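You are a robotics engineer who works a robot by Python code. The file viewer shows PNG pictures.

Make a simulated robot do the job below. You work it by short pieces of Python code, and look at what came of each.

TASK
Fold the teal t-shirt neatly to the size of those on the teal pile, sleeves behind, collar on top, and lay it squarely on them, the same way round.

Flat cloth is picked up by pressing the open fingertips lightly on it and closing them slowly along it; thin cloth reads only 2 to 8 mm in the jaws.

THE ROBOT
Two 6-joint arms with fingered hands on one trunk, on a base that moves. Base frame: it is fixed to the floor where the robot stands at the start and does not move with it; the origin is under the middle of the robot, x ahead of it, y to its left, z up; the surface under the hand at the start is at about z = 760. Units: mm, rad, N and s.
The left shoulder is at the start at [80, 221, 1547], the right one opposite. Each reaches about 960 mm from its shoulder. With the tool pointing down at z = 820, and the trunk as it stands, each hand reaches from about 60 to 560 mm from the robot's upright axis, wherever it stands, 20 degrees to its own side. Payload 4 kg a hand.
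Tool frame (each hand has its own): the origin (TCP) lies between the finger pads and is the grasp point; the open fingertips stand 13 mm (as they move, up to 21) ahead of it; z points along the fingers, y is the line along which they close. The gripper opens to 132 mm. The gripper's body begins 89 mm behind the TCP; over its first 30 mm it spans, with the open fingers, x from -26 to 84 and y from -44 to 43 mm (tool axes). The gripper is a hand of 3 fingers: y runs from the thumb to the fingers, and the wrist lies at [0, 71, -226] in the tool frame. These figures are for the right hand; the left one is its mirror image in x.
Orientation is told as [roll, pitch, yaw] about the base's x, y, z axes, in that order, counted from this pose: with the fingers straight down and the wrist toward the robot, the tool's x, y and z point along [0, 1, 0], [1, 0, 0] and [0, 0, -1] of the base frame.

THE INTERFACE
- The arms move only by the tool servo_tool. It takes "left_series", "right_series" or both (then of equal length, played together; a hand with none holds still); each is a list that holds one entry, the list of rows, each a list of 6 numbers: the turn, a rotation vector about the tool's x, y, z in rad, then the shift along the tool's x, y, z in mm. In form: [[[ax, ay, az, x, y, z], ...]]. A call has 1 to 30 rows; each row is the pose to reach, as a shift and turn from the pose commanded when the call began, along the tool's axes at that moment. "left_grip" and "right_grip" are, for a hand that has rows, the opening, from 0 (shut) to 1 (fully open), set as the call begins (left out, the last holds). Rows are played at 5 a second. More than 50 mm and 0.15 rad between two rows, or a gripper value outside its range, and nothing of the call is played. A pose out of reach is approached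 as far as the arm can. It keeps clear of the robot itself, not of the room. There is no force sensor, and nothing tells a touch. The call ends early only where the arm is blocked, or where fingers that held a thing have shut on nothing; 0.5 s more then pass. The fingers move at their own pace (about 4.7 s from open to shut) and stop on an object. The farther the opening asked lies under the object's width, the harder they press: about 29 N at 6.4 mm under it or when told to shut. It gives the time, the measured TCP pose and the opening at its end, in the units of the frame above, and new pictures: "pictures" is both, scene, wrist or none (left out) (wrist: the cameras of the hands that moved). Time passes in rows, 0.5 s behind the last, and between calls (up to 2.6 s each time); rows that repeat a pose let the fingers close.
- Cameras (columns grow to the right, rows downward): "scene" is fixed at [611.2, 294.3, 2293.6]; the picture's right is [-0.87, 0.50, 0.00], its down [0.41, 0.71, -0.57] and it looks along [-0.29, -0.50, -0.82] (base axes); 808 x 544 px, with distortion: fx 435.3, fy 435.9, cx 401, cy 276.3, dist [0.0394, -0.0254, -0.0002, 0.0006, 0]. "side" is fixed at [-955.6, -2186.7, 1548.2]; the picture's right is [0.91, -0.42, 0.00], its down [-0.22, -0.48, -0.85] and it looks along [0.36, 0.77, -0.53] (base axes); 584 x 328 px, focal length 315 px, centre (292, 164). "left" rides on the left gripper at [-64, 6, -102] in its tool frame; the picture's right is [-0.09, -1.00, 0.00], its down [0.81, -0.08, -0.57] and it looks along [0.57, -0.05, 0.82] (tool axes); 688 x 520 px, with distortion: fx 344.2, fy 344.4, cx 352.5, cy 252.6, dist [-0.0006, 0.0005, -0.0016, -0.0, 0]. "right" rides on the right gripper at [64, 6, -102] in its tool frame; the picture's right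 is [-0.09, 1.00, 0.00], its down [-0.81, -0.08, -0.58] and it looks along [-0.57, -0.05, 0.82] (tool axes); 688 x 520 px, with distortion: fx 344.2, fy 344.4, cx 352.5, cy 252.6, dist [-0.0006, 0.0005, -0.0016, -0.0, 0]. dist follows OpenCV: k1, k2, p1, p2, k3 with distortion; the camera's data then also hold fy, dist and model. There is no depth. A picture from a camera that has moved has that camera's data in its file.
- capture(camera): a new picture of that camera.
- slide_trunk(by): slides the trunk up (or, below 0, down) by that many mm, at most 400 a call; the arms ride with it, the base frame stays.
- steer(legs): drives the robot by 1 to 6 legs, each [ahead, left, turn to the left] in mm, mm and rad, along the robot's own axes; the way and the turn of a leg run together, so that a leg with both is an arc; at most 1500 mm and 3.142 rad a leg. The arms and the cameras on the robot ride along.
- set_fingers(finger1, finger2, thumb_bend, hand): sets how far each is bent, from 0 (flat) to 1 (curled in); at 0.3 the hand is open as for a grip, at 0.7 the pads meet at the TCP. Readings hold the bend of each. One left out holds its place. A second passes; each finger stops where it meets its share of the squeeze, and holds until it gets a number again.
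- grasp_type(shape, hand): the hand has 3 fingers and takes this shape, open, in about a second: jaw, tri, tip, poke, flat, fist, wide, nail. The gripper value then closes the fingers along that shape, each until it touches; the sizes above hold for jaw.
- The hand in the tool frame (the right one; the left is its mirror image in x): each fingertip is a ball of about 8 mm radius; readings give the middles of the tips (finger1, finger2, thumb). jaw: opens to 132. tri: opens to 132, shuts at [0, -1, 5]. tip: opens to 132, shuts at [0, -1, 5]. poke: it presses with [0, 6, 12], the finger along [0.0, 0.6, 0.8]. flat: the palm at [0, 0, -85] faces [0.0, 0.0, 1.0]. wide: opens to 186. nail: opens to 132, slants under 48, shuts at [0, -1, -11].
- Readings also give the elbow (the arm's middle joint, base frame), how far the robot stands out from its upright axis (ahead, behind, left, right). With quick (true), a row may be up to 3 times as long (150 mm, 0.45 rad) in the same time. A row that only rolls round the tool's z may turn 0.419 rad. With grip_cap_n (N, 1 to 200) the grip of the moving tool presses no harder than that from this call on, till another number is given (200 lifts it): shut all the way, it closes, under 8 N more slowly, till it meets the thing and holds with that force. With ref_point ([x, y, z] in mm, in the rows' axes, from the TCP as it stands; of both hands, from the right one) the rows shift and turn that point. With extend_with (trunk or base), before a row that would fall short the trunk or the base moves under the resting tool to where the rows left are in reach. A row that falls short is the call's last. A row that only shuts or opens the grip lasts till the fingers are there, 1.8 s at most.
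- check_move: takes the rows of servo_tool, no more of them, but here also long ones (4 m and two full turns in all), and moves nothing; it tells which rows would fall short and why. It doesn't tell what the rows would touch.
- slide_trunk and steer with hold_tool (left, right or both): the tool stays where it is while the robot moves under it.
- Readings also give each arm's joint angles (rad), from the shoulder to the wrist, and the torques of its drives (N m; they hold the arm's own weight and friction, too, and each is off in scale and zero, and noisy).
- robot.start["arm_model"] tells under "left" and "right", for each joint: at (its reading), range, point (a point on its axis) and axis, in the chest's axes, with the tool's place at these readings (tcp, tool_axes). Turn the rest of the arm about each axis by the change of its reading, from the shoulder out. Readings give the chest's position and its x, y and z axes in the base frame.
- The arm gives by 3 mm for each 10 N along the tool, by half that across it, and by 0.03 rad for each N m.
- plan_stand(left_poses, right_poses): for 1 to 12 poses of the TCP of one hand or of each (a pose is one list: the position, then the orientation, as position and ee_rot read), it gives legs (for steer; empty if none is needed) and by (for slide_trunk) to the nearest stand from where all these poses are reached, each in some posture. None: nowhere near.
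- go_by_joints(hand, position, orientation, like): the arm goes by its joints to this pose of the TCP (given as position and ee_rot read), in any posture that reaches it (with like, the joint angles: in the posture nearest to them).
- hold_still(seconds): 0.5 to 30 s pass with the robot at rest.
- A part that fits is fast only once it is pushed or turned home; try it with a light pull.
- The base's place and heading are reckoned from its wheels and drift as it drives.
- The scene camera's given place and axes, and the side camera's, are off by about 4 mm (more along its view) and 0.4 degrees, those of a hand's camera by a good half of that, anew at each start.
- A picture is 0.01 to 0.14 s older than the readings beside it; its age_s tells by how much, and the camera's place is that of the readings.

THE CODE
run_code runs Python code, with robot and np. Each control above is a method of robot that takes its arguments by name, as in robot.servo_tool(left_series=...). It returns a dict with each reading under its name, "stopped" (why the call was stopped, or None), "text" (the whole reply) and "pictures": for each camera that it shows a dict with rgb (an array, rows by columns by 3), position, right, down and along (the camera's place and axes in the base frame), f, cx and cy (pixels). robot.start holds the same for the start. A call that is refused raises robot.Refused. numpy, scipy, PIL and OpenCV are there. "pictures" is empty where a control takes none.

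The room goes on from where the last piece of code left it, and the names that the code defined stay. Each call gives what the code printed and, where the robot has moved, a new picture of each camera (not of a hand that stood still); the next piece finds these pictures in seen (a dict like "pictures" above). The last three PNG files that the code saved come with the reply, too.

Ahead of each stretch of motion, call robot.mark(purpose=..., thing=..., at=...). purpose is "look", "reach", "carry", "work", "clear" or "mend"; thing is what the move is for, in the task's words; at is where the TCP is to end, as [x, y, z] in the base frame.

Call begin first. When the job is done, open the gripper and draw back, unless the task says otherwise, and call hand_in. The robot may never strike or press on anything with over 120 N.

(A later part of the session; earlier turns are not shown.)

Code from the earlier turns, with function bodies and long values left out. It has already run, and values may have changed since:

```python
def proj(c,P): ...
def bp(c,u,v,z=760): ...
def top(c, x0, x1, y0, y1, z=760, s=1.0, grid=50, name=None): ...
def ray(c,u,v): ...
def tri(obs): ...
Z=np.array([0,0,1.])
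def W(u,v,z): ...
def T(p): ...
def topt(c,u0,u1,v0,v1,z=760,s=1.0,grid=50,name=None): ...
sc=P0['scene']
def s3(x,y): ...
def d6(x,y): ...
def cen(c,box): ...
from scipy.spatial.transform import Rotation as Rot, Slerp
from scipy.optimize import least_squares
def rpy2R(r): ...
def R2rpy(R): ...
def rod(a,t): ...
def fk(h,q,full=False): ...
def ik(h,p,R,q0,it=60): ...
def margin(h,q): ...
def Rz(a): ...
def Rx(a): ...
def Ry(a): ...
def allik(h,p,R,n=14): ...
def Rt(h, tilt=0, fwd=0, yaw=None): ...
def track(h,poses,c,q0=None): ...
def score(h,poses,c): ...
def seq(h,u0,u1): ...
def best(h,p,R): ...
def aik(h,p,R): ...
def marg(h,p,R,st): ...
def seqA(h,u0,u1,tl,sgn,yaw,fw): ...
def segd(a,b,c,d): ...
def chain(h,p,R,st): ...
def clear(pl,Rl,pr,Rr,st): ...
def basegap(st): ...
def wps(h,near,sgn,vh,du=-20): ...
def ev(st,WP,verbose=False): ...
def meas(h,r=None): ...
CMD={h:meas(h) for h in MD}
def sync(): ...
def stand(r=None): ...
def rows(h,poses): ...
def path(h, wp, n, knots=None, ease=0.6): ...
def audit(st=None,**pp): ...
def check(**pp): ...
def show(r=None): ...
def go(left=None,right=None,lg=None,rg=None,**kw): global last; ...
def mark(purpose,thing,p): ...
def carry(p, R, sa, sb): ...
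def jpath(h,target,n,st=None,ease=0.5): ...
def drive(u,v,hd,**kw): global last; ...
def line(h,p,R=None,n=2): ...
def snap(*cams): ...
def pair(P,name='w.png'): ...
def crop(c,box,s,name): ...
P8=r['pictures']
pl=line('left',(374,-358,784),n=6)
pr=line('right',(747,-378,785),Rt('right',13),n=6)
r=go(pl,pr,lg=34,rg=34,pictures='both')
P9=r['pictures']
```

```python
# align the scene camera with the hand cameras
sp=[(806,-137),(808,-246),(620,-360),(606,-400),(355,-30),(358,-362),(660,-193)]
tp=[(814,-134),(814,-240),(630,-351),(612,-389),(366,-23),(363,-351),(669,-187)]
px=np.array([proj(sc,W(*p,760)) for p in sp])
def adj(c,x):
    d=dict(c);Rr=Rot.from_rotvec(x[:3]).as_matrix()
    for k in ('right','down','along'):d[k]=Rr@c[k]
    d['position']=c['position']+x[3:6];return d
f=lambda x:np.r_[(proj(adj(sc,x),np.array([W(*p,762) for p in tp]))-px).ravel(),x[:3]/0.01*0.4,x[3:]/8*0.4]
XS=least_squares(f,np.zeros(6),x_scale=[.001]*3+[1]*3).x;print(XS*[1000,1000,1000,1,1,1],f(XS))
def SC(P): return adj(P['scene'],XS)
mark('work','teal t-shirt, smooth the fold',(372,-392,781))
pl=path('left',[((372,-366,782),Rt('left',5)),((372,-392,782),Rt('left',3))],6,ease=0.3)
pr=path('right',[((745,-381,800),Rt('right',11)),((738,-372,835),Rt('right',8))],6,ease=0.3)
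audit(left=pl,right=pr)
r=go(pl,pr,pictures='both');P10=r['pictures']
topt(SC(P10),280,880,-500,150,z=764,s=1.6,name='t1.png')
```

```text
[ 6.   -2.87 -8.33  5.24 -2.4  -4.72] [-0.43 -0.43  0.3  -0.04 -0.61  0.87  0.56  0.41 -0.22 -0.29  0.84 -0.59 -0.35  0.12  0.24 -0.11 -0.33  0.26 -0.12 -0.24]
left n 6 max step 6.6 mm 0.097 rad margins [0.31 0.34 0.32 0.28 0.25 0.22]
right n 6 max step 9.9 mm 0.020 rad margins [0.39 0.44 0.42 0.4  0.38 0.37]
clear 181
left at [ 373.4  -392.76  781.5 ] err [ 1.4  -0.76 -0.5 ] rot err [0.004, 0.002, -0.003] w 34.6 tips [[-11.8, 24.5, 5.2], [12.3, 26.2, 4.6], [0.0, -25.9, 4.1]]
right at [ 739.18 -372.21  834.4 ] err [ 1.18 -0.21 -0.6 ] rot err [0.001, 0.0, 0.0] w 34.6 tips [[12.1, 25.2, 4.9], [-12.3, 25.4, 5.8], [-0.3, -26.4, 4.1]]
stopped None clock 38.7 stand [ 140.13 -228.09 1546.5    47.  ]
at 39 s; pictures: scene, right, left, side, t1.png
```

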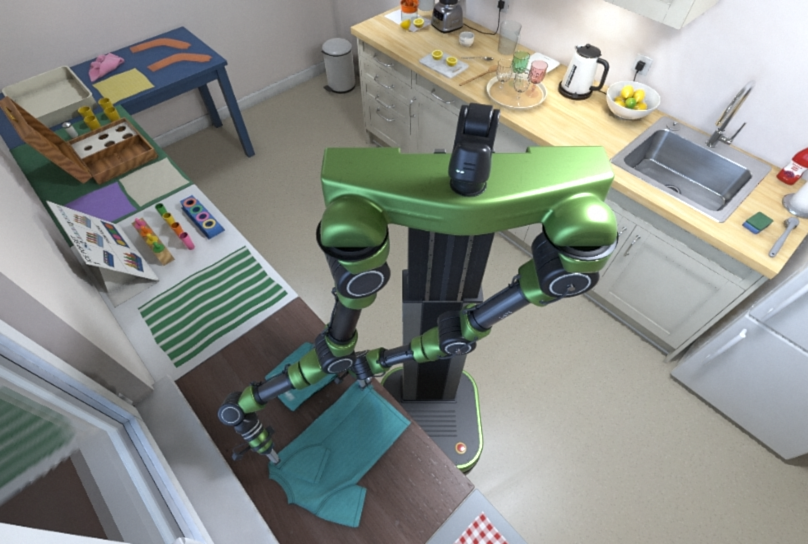

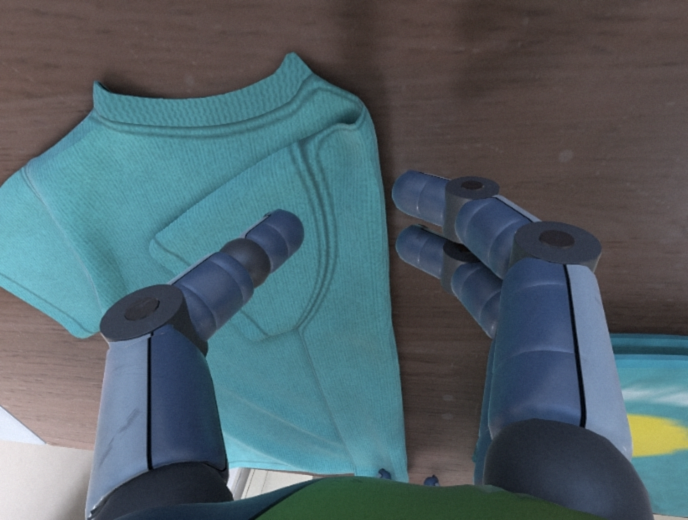

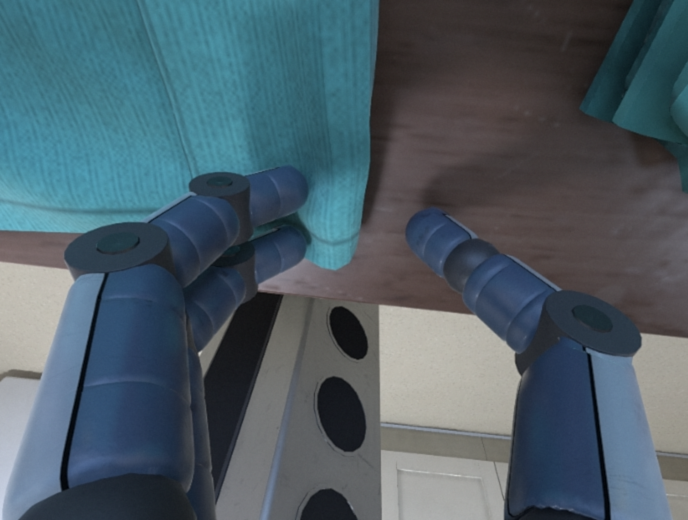

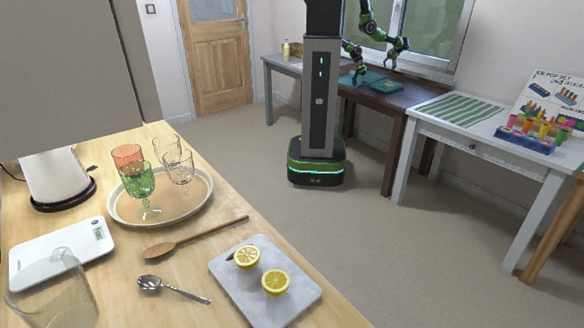

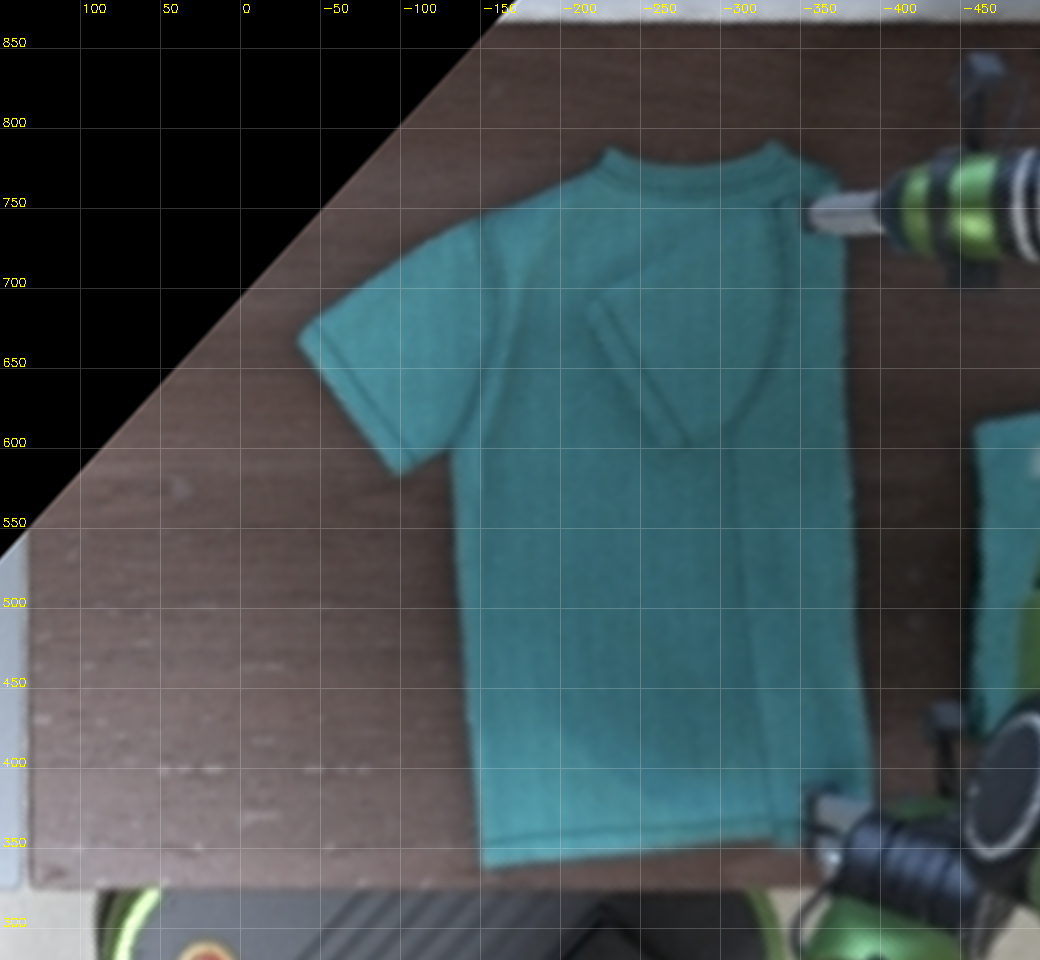

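```python
mark('reach','teal t-shirt, free sleeve and hem edge',(362,-155,776))
RL=Rt('left',-2,0,93.5);RR=Rt('right',0,0,-86.5)
pl=path('left',[((371,-390,812),Rt('left',2)),((367,-290,838),Rt('left',0,0,92)),((362,-170,815),RL),((362,-155,783),RL)],15,knots=[0,.17,.47,.8,1],ease=0.5)
pr=path('right',[((725,-320,848),Rt('right',6)),((695,-200,848),Rt('right',3,0,-88)),((667,-88,818),RR),((665,-75,783),RR)],15,knots=[0,.17,.47,.8,1],ease=0.5)
audit(left=pl,right=pr)
r=go(pl,pr,pictures='both');P11=r['pictures']
topt(SC(P11),280,880,-500,150,z=764,s=1.6,name='t1.png')
topt(P11['left'],300,440,-280,-50,z=763,s=4,name='t2.png',grid=25)
topt(P11['right'],520,750,-230,30,z=763,s=4,name='t3.png',grid=25)
```

```text
left n 15 max step 37.7 mm 0.014 rad margins [0.31 0.31 0.32 0.33 0.37 0.43 0.51 0.58 0.68 0.77 0.83 0.83 0.84 0.85 0.87]
right n 15 max step 36.7 mm 0.018 rad margins [0.37 0.38 0.41 0.44 0.5  0.56 0.62 0.7  0.78 0.85 0.91 0.92 0.88 0.85 0.83]
clear 124
left at [ 362.78 -155.14  783.  ] err [ 0.78 -0.14  0.  ] rot err [-0.002, 0.005, 0.0] w 34.6 tips [[-11.8, 24.5, 5.2], [12.3, 26.2, 4.6], [0.0, -25.9, 4.1]]
right at [665.41 -74.46 783.  ] err [0.41 0.54 0.  ] rot err [-0.0, 0.003, -0.002] w 34.6 tips [[12.1, 25.2, 4.9], [-12.3, 25.4, 5.8], [-0.3, -26.4, 4.1]]
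stopped None clock 42.2 stand [ 139.64 -225.63 1546.6    47.  ]
at 42 s; pictures: scene, right, left, side, t1.png, t2.png, t3.png
```

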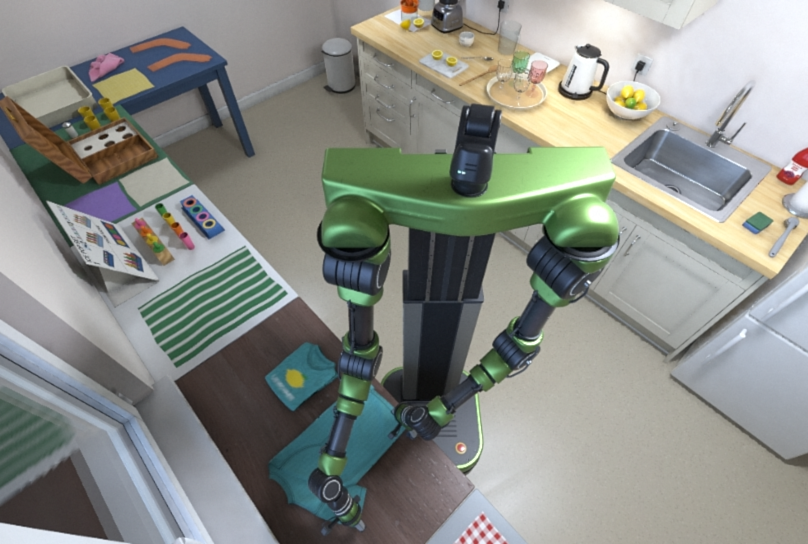

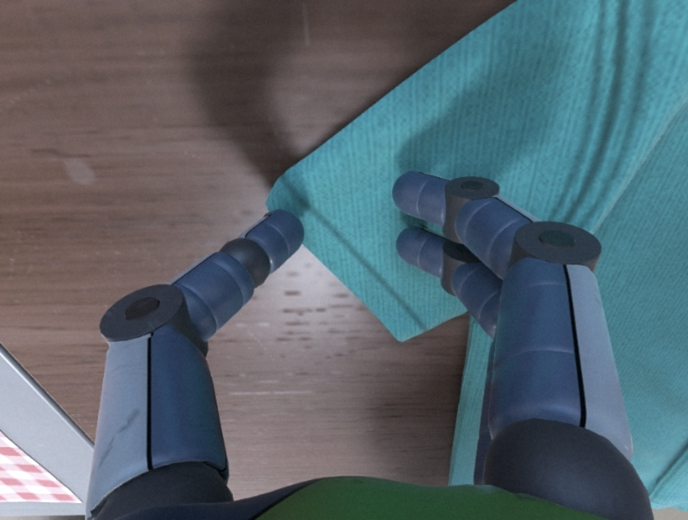

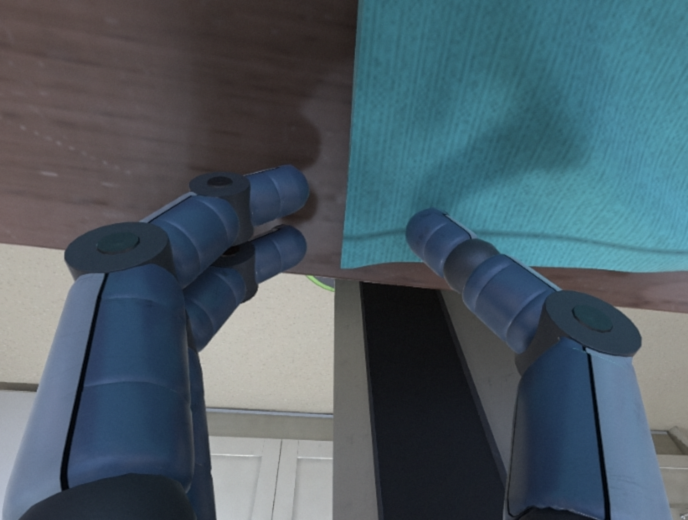

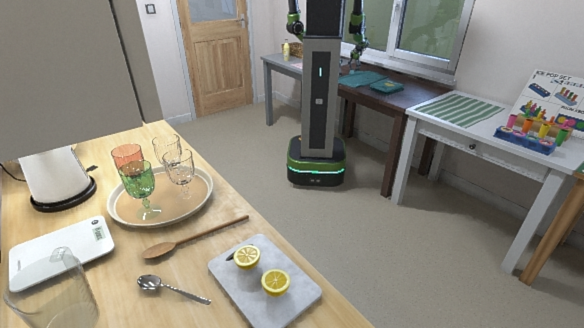

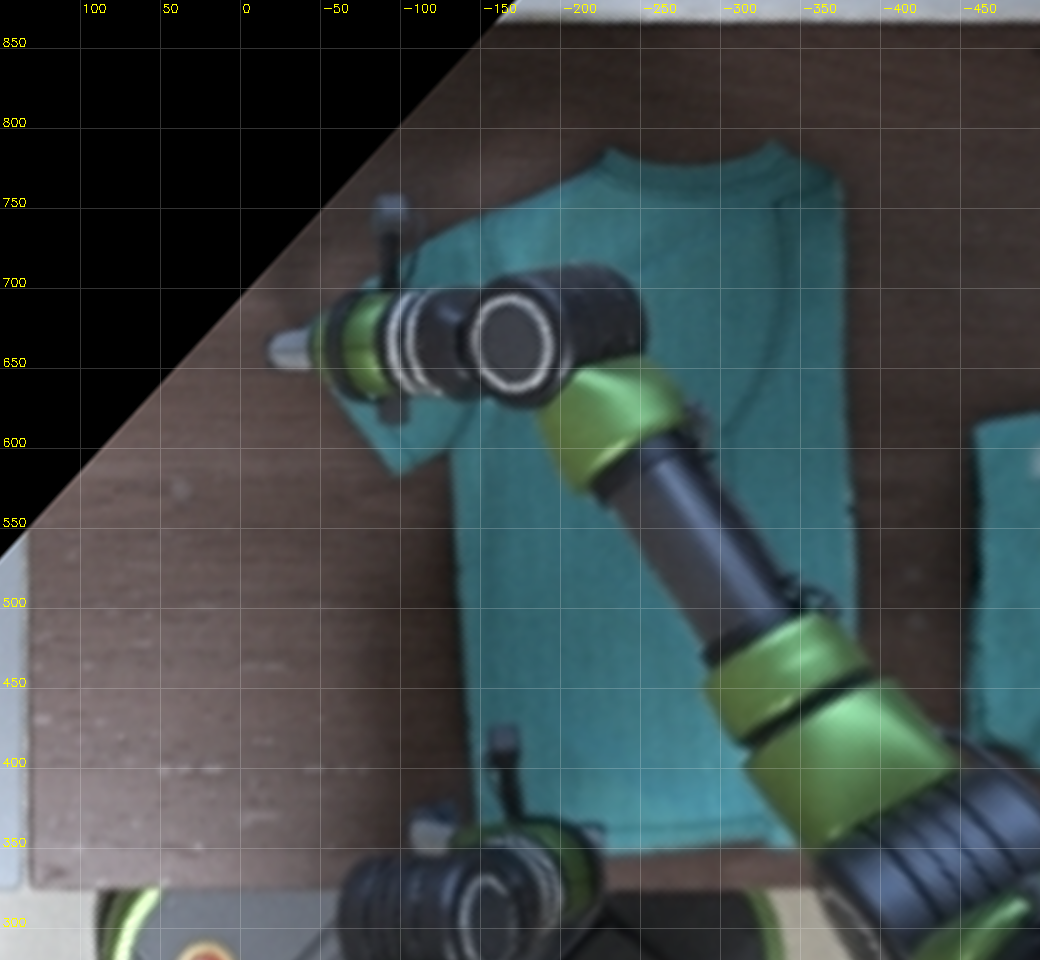

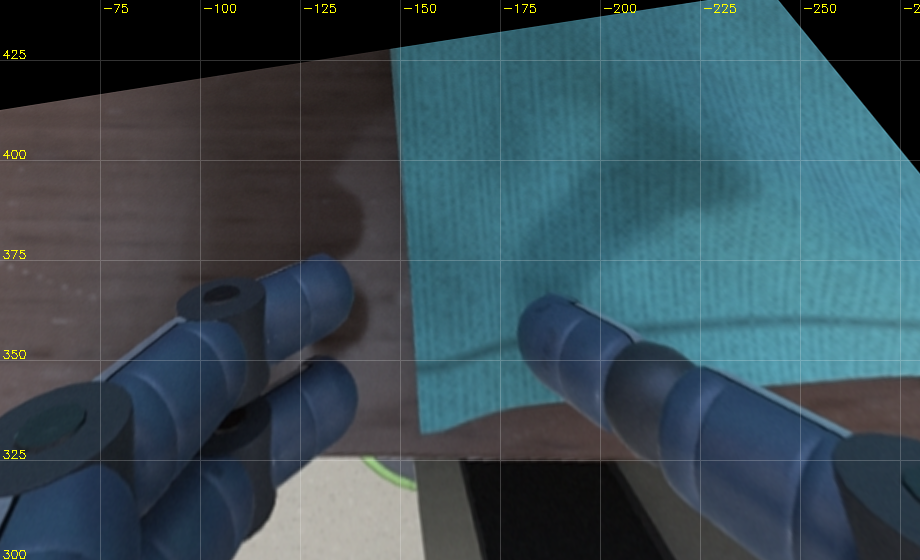

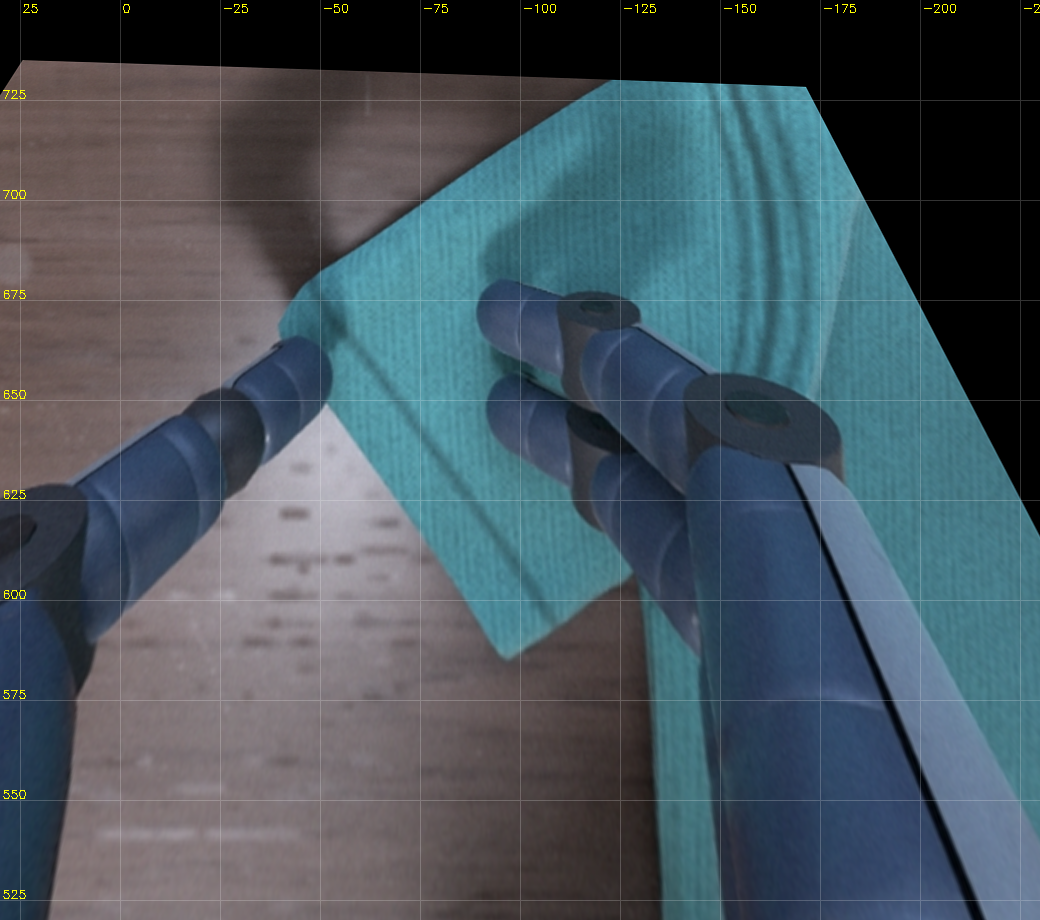

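```python
r=go(line('left',(361,-159.5,773),n=2),line('right',(666,-76,773.7),n=2))
mark('work','teal t-shirt, pinch sleeve and hem edge',(361,-159,775))
r=go(line('left',(361,-159.5,773),n=3),line('right',(666,-76,773.7),n=3),lg=0,rg=0,pictures='both');P12=r['pictures']
crop(P12['left'],(230,100,480,320),4,'t1.png');crop(P12['right'],(230,100,480,320),4,'t2.png')
topt(SC(P12),280,880,-500,150,z=764,s=1.6,name='t3.png')
```

```text
left at [ 362.5  -159.69  775.2 ] err [ 1.5  -0.19  2.2 ] rot err [0.004, 0.001, 0.0] w 35.3 tips [[-11.8, 24.5, 5.2], [12.4, 26.9, 5.3], [0.0, -25.9, 4.1]]
right at [666.9  -74.68 776.2 ] err [0.9  1.32 2.5 ] rot err [-0.0, 0.002, -0.002] w 35.0 tips [[12.1, 25.2, 4.9], [-12.4, 25.2, 5.4], [-0.3, -26.4, 4.1]]
stopped None clock 43.1 stand [ 137.58 -225.69 1546.8    47.  ]
left at [ 363.06 -160.42  774.8 ] err [ 2.06 -0.92  1.8 ] rot err [-0.003, 0.002, 0.0] w 0.0 tips [[-11.9, 3.4, 5.3], [11.5, 4.0, 5.0], [-0.3, -7.7, 3.2]]
right at [667.46 -74.91 776.  ] err [1.46 1.09 2.3 ] rot err [0.002, 0.002, 0.0] w 0.0 tips [[12.2, 3.4, 4.8], [-12.2, 3.3, 4.9], [0.2, -8.1, 2.9]]
stopped None clock 45.9 stand [ 138.39 -226.17 1546.6    47.  ]
at 46 s; pictures: scene, right, left, side, t1.png, t2.png, t3.png
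```

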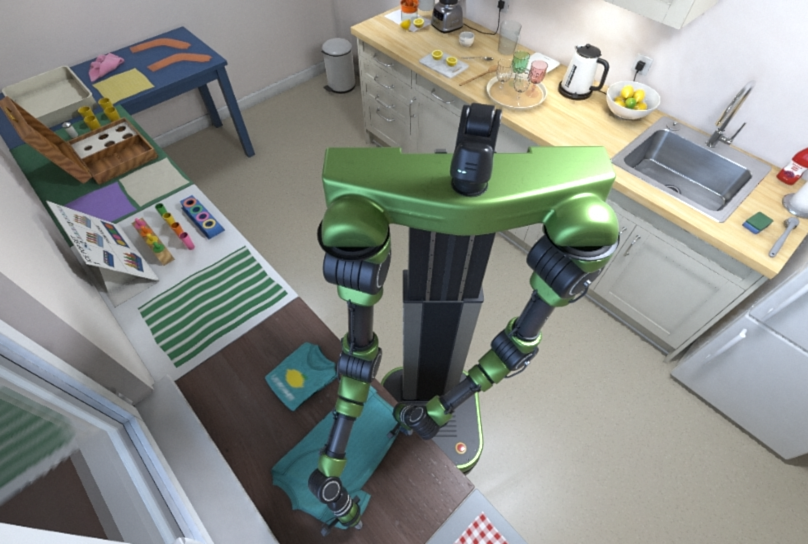

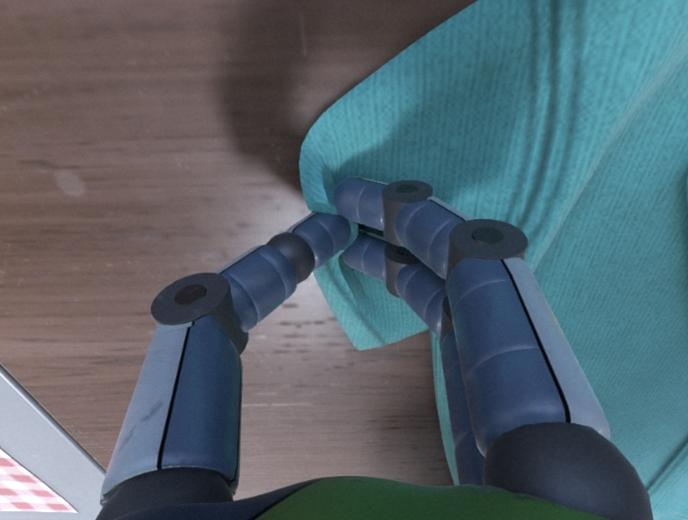

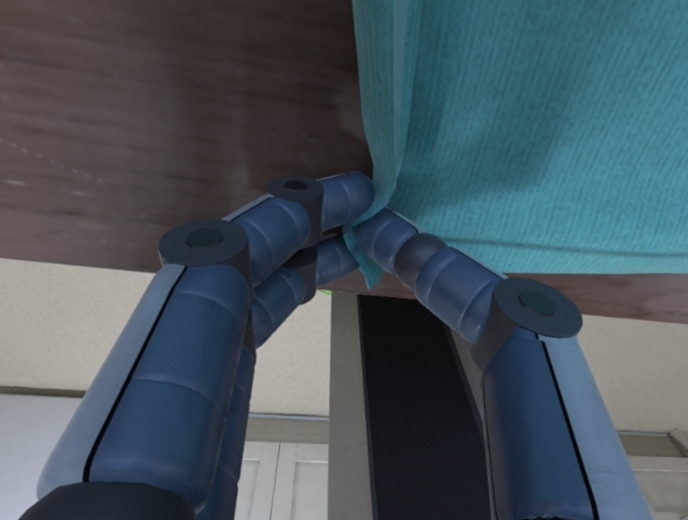

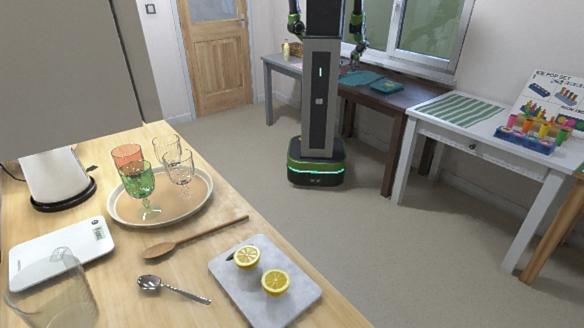

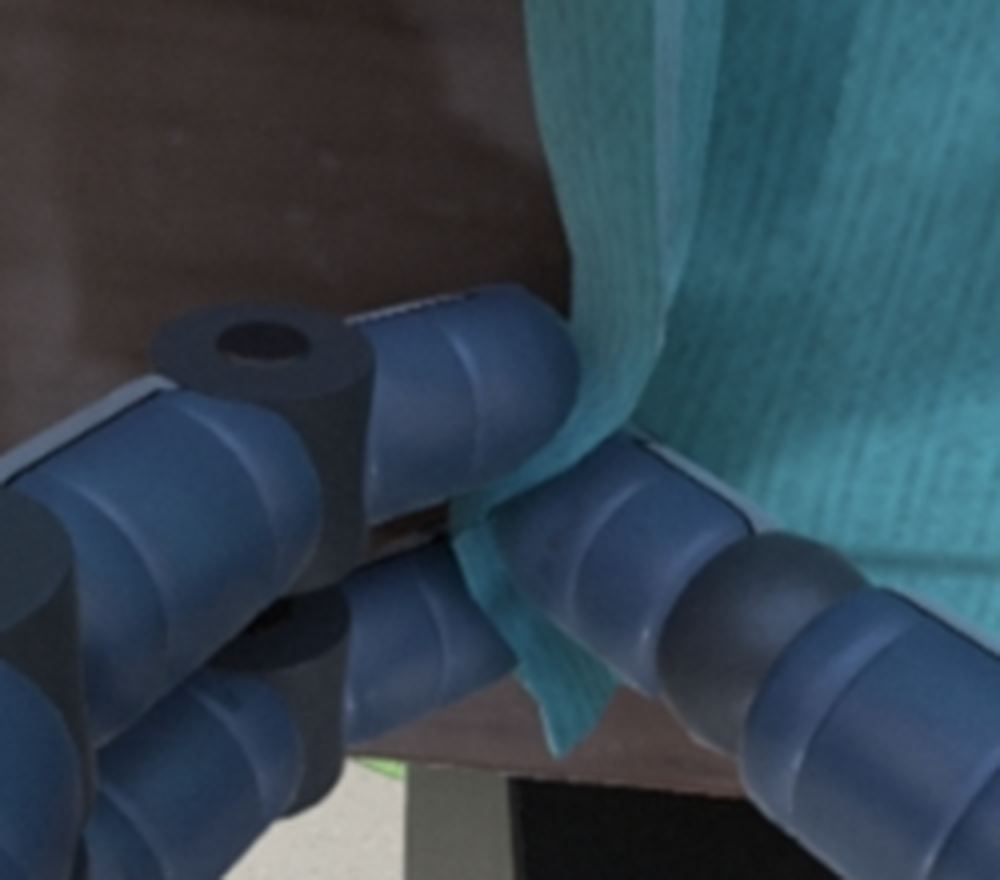

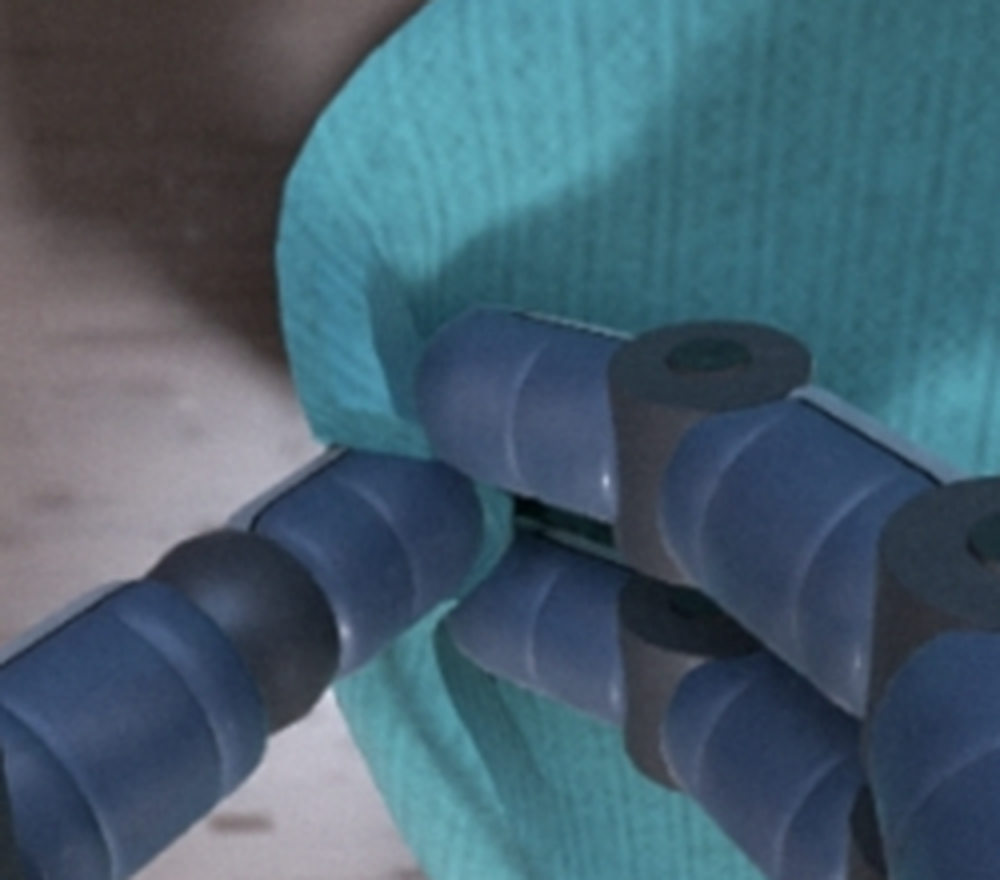

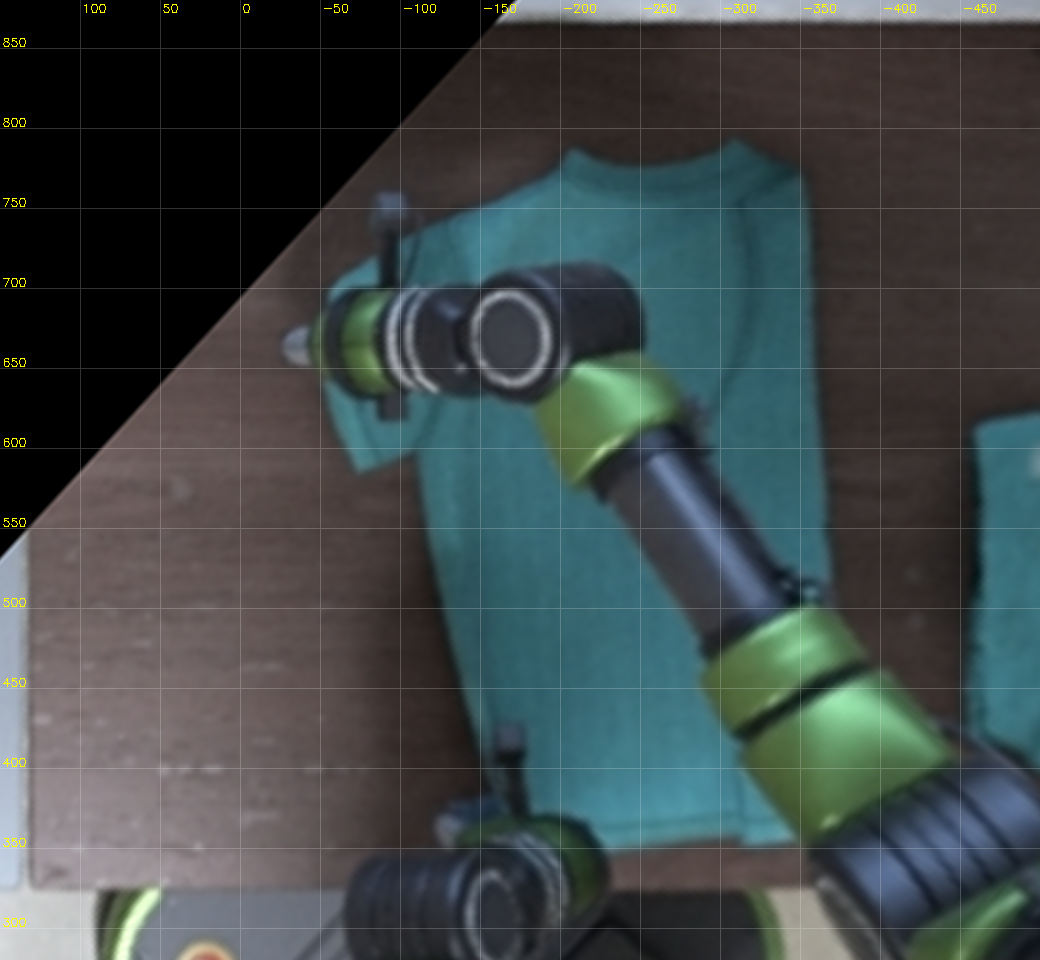

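```python
mark('work','teal t-shirt, fold the second side over',(678,-277,786))
def arc(h,p1,H,R1,n,ease=0.5):
    p0,Ra=CMD[h];p1=np.array(p1,float);t=np.arange(1,n+1)/n;t=(1-ease)*t+ease*(0.5-0.5*np.cos(np.pi*t))
    sl=Slerp([0,1],Rot.from_matrix([Ra,R1]));o=[]
    for s in t:
        k=0.7*(0.5-0.5*np.cos(np.pi*s))+0.3*s
        o.append((p0+(p1-p0)*k+Z*H*np.sin(np.pi*s),sl(min(s,1)).as_matrix()))
    return o
pl=arc('left',(366,-238,784),34,Rt('left',18,0,93.5),18);pr=arc('right',(678,-277,786),78,Rt('right',20,0,-86.5),18)
audit(left=pl,right=pr)
r=go(pl,pr,pictures='both');P13=r['pictures']
topt(SC(P13),280,880,-500,150,z=764,s=1.6,name='t3.png')
```

```text
left n 18 max step 8.1 mm 0.025 rad margins [0.86 0.84 0.83 0.81 0.78 0.75 0.72 0.68 0.65 0.61 0.58 0.56 0.53 0.51 0.49 0.48 0.47 0.46]
right n 18 max step 20.2 mm 0.025 rad margins [0.84 0.87 0.91 0.9  0.85 0.79 0.73 0.67 0.61 0.55 0.51 0.47 0.44 0.43 0.42 0.42 0.43 0.44]
clear 173
left at [ 366.99 -238.15  783.8 ] err [ 0.99 -0.15 -0.2 ] rot err [0.002, 0.001, 0.001] w 0.0 tips [[-11.9, 3.4, 5.3], [11.5, 4.0, 5.0], [-0.3, -7.7, 3.2]]
right at [ 679.06 -276.61  784.6 ] err [ 1.06  0.39 -1.4 ] rot err [0.0, 0.003, 0.0] w 0.0 tips [[12.2, 3.4, 4.8], [-12.2, 3.3, 4.9], [0.2, -8.1, 2.9]]
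stopped None clock 50.7 stand [ 139.61 -227.16 1546.5    47.  ]
at 51 s; pictures: scene, right, left, side, t3.png
```

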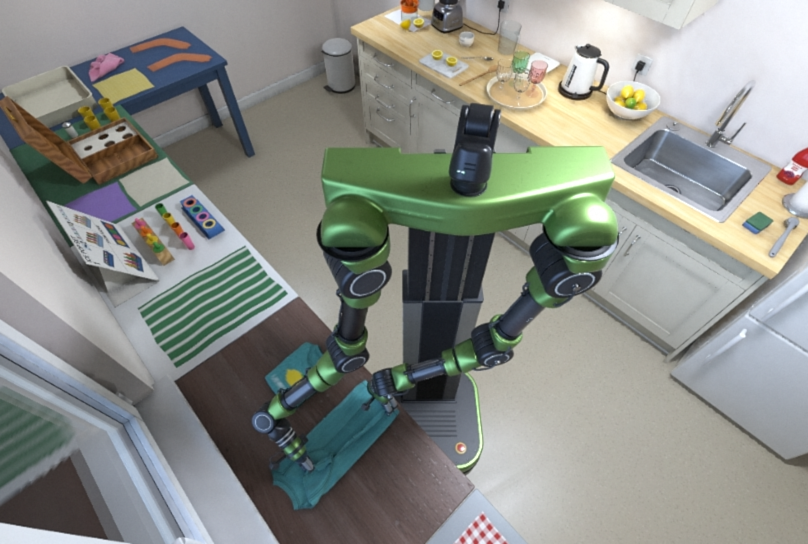

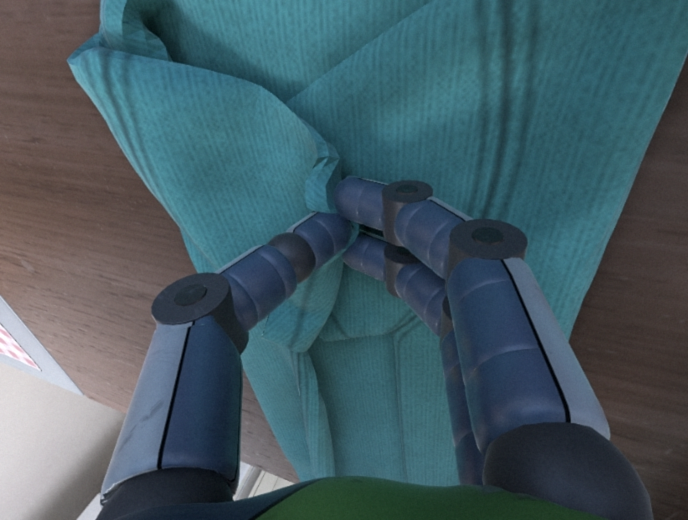

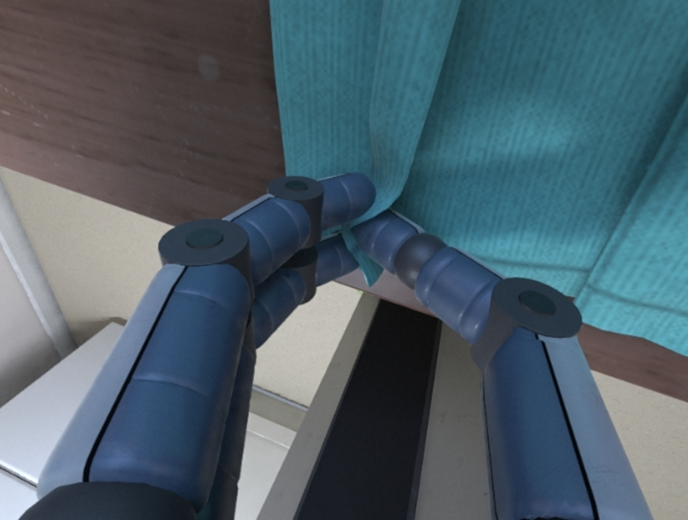

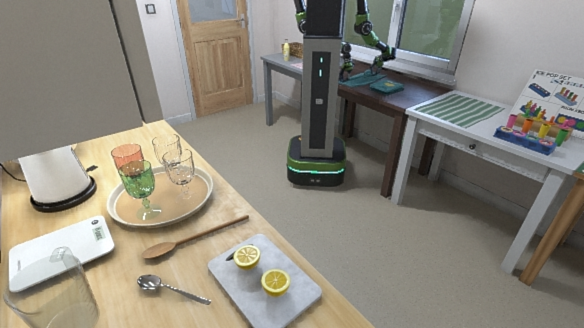

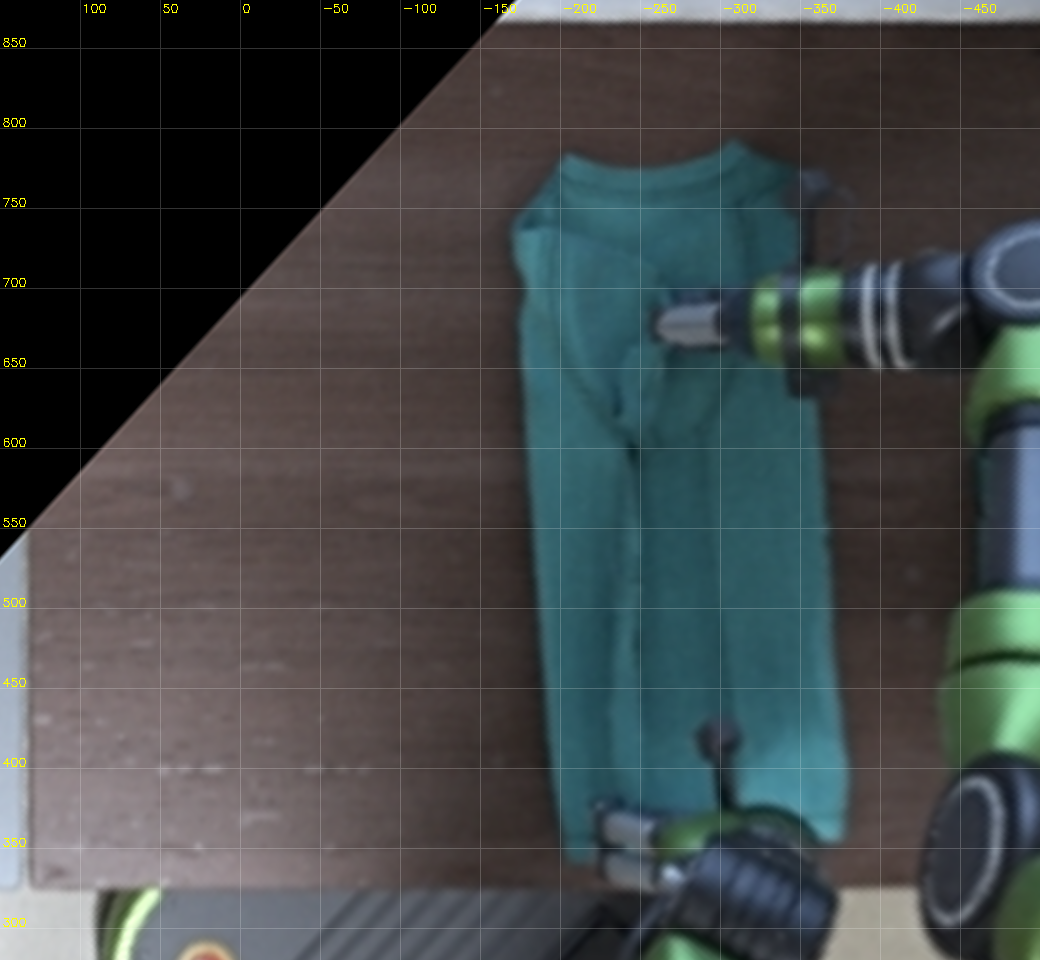

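```python
mark('clear','teal t-shirt',(680,-330,789))
pl=path('left',[((367,-252,785),Rt('left',7,0,93.5)),((368,-280,785),Rt('left',4,0,93.5))],11,knots=[0,.55,1],ease=0.2)
pr=path('right',[((678,-292,789),Rt('right',7,0,-86.5)),((680,-332,789),Rt('right',3,0,-86.5))],11,knots=[0,.55,1],ease=0.2)
audit(left=pl,right=pr)
r=go(pl,pr,lg=36,rg=36,pictures='both');P14=r['pictures']
topt(SC(P14),280,880,-500,150,z=766,s=1.6,name='t3.png')
```

```text
left n 11 max step 6.2 mm 0.035 rad margins [0.48 0.49 0.5  0.51 0.52 0.53 0.53 0.52 0.52 0.51 0.5 ]
right n 11 max step 9.1 mm 0.042 rad margins [0.45 0.47 0.48 0.5  0.52 0.53 0.53 0.53 0.52 0.51 0.5 ]
clear 191
left at [ 368.92 -280.94  784.7 ] err [ 0.92 -0.94 -0.3 ] rot err [0.0, 0.001, 0.0] w 35.7 tips [[-12.6, 25.6, 5.5], [11.4, 26.5, 4.9], [0.4, -26.4, 4.5]]
right at [ 681.93 -331.99  787.9 ] err [ 1.93  0.01 -1.1 ] rot err [0.004, 0.001, 0.0] w 37.4 tips [[12.6, 25.5, 4.6], [-12.2, 25.5, 5.7], [0.2, -26.0, 4.3]]
stopped None clock 53.4 stand [ 139.71 -227.18 1546.5    47.  ]
at 53 s; pictures: scene, right, left, side, t3.png
```

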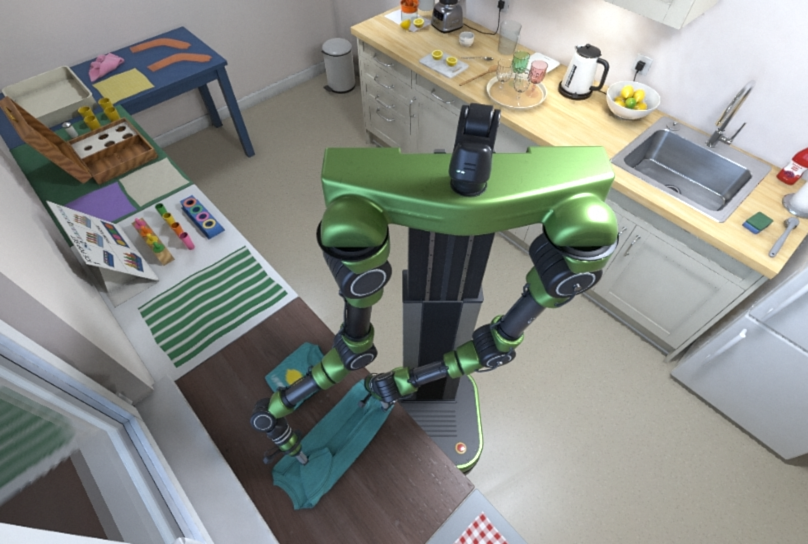

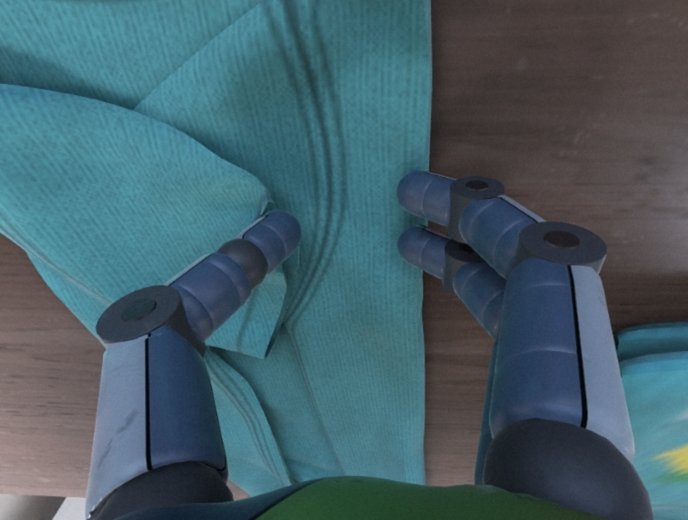

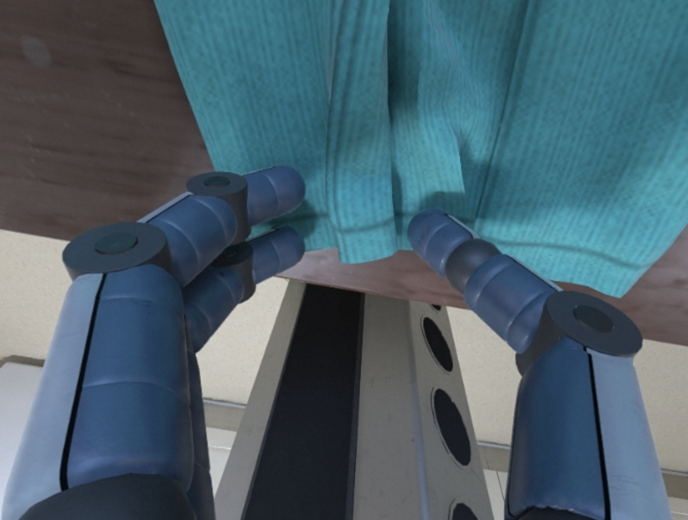

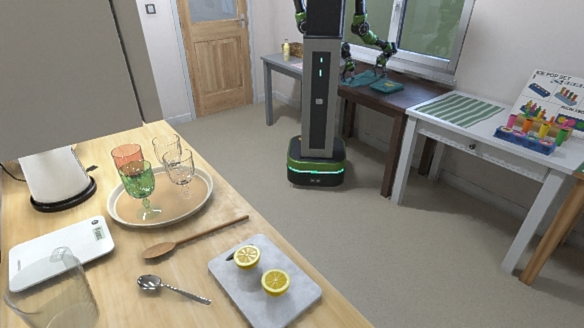

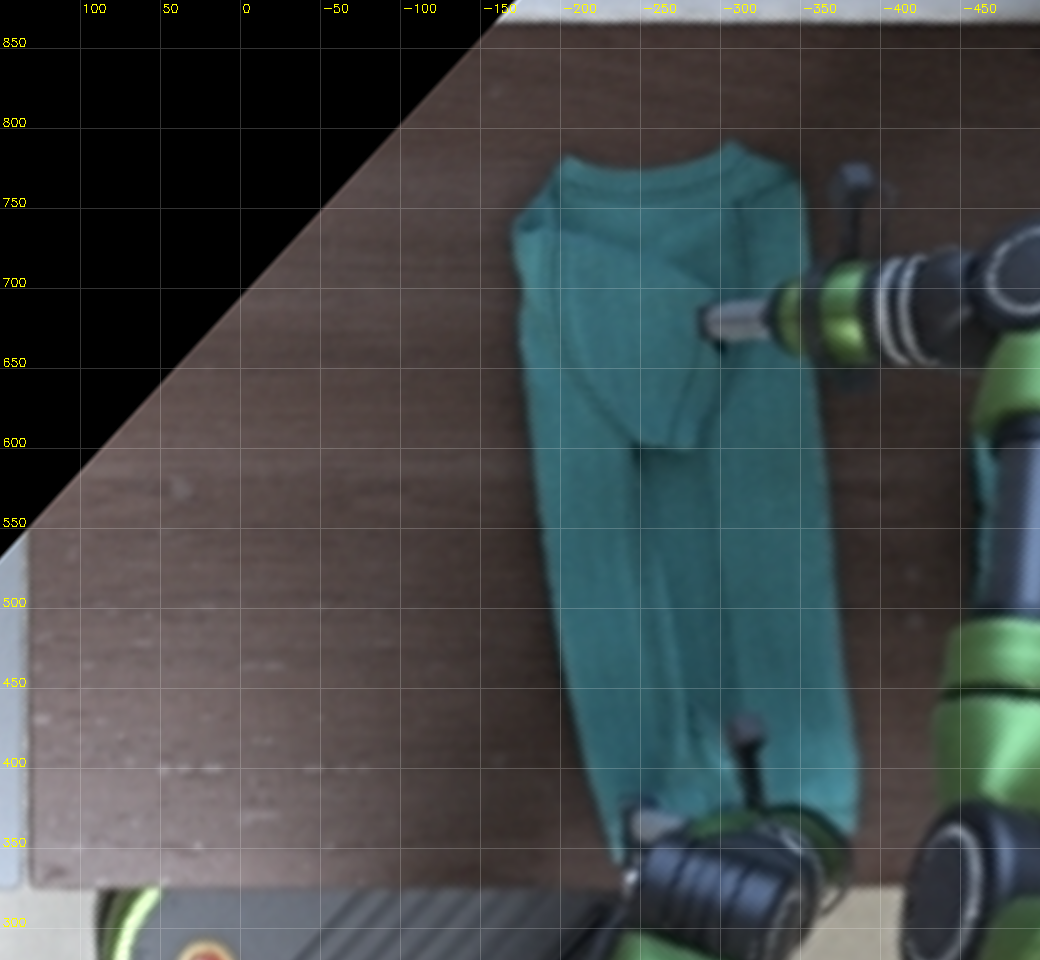

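```python
mark('mend','teal t-shirt, hem edge',(367,-248,784))
pl=path('left',[((368,-276,784.5),Rt('left',-3,0,93.5)),((366,-248,784.5),Rt('left',-4,0,93.5))],8,knots=[0,.3,1],ease=0.4)
pr=path('right',[((681,-338,803),Rt('right',3,0,-86.5)),((690,-340,865),Rt('right',2,0,-86.5))],8,knots=[0,.3,1],ease=0.4)
audit(left=pl,right=pr)
r=go(pl,pr,pictures='both');P15=r['pictures']
topt(SC(P15),280,880,-500,150,z=766,s=1.6,name='t3.png')
```

```text
left n 8 max step 6.3 mm 0.048 rad margins [0.52 0.55 0.58 0.59 0.6  0.62 0.63 0.65]
right n 8 max step 13.4 mm 0.004 rad margins [0.49 0.47 0.45 0.43 0.4  0.37 0.34 0.32]
clear 200
left at [ 367.12 -248.82  784.5 ] err [ 1.12 -0.82  0.  ] rot err [-0.0, -0.001, -0.002] w 35.7 tips [[-12.6, 25.6, 5.5], [11.4, 26.5, 4.9], [0.4, -26.4, 4.5]]
right at [ 691.5  -339.71  863.1 ] err [ 1.5   0.29 -1.9 ] rot err [0.007, 0.001, 0.0] w 37.4 tips [[12.6, 25.5, 4.6], [-12.2, 25.5, 5.7], [0.2, -26.0, 4.3]]
stopped None clock 55.6 stand [ 139.29 -226.78 1546.5    47.  ]
at 56 s; pictures: scene, right, left, side, t3.png
```

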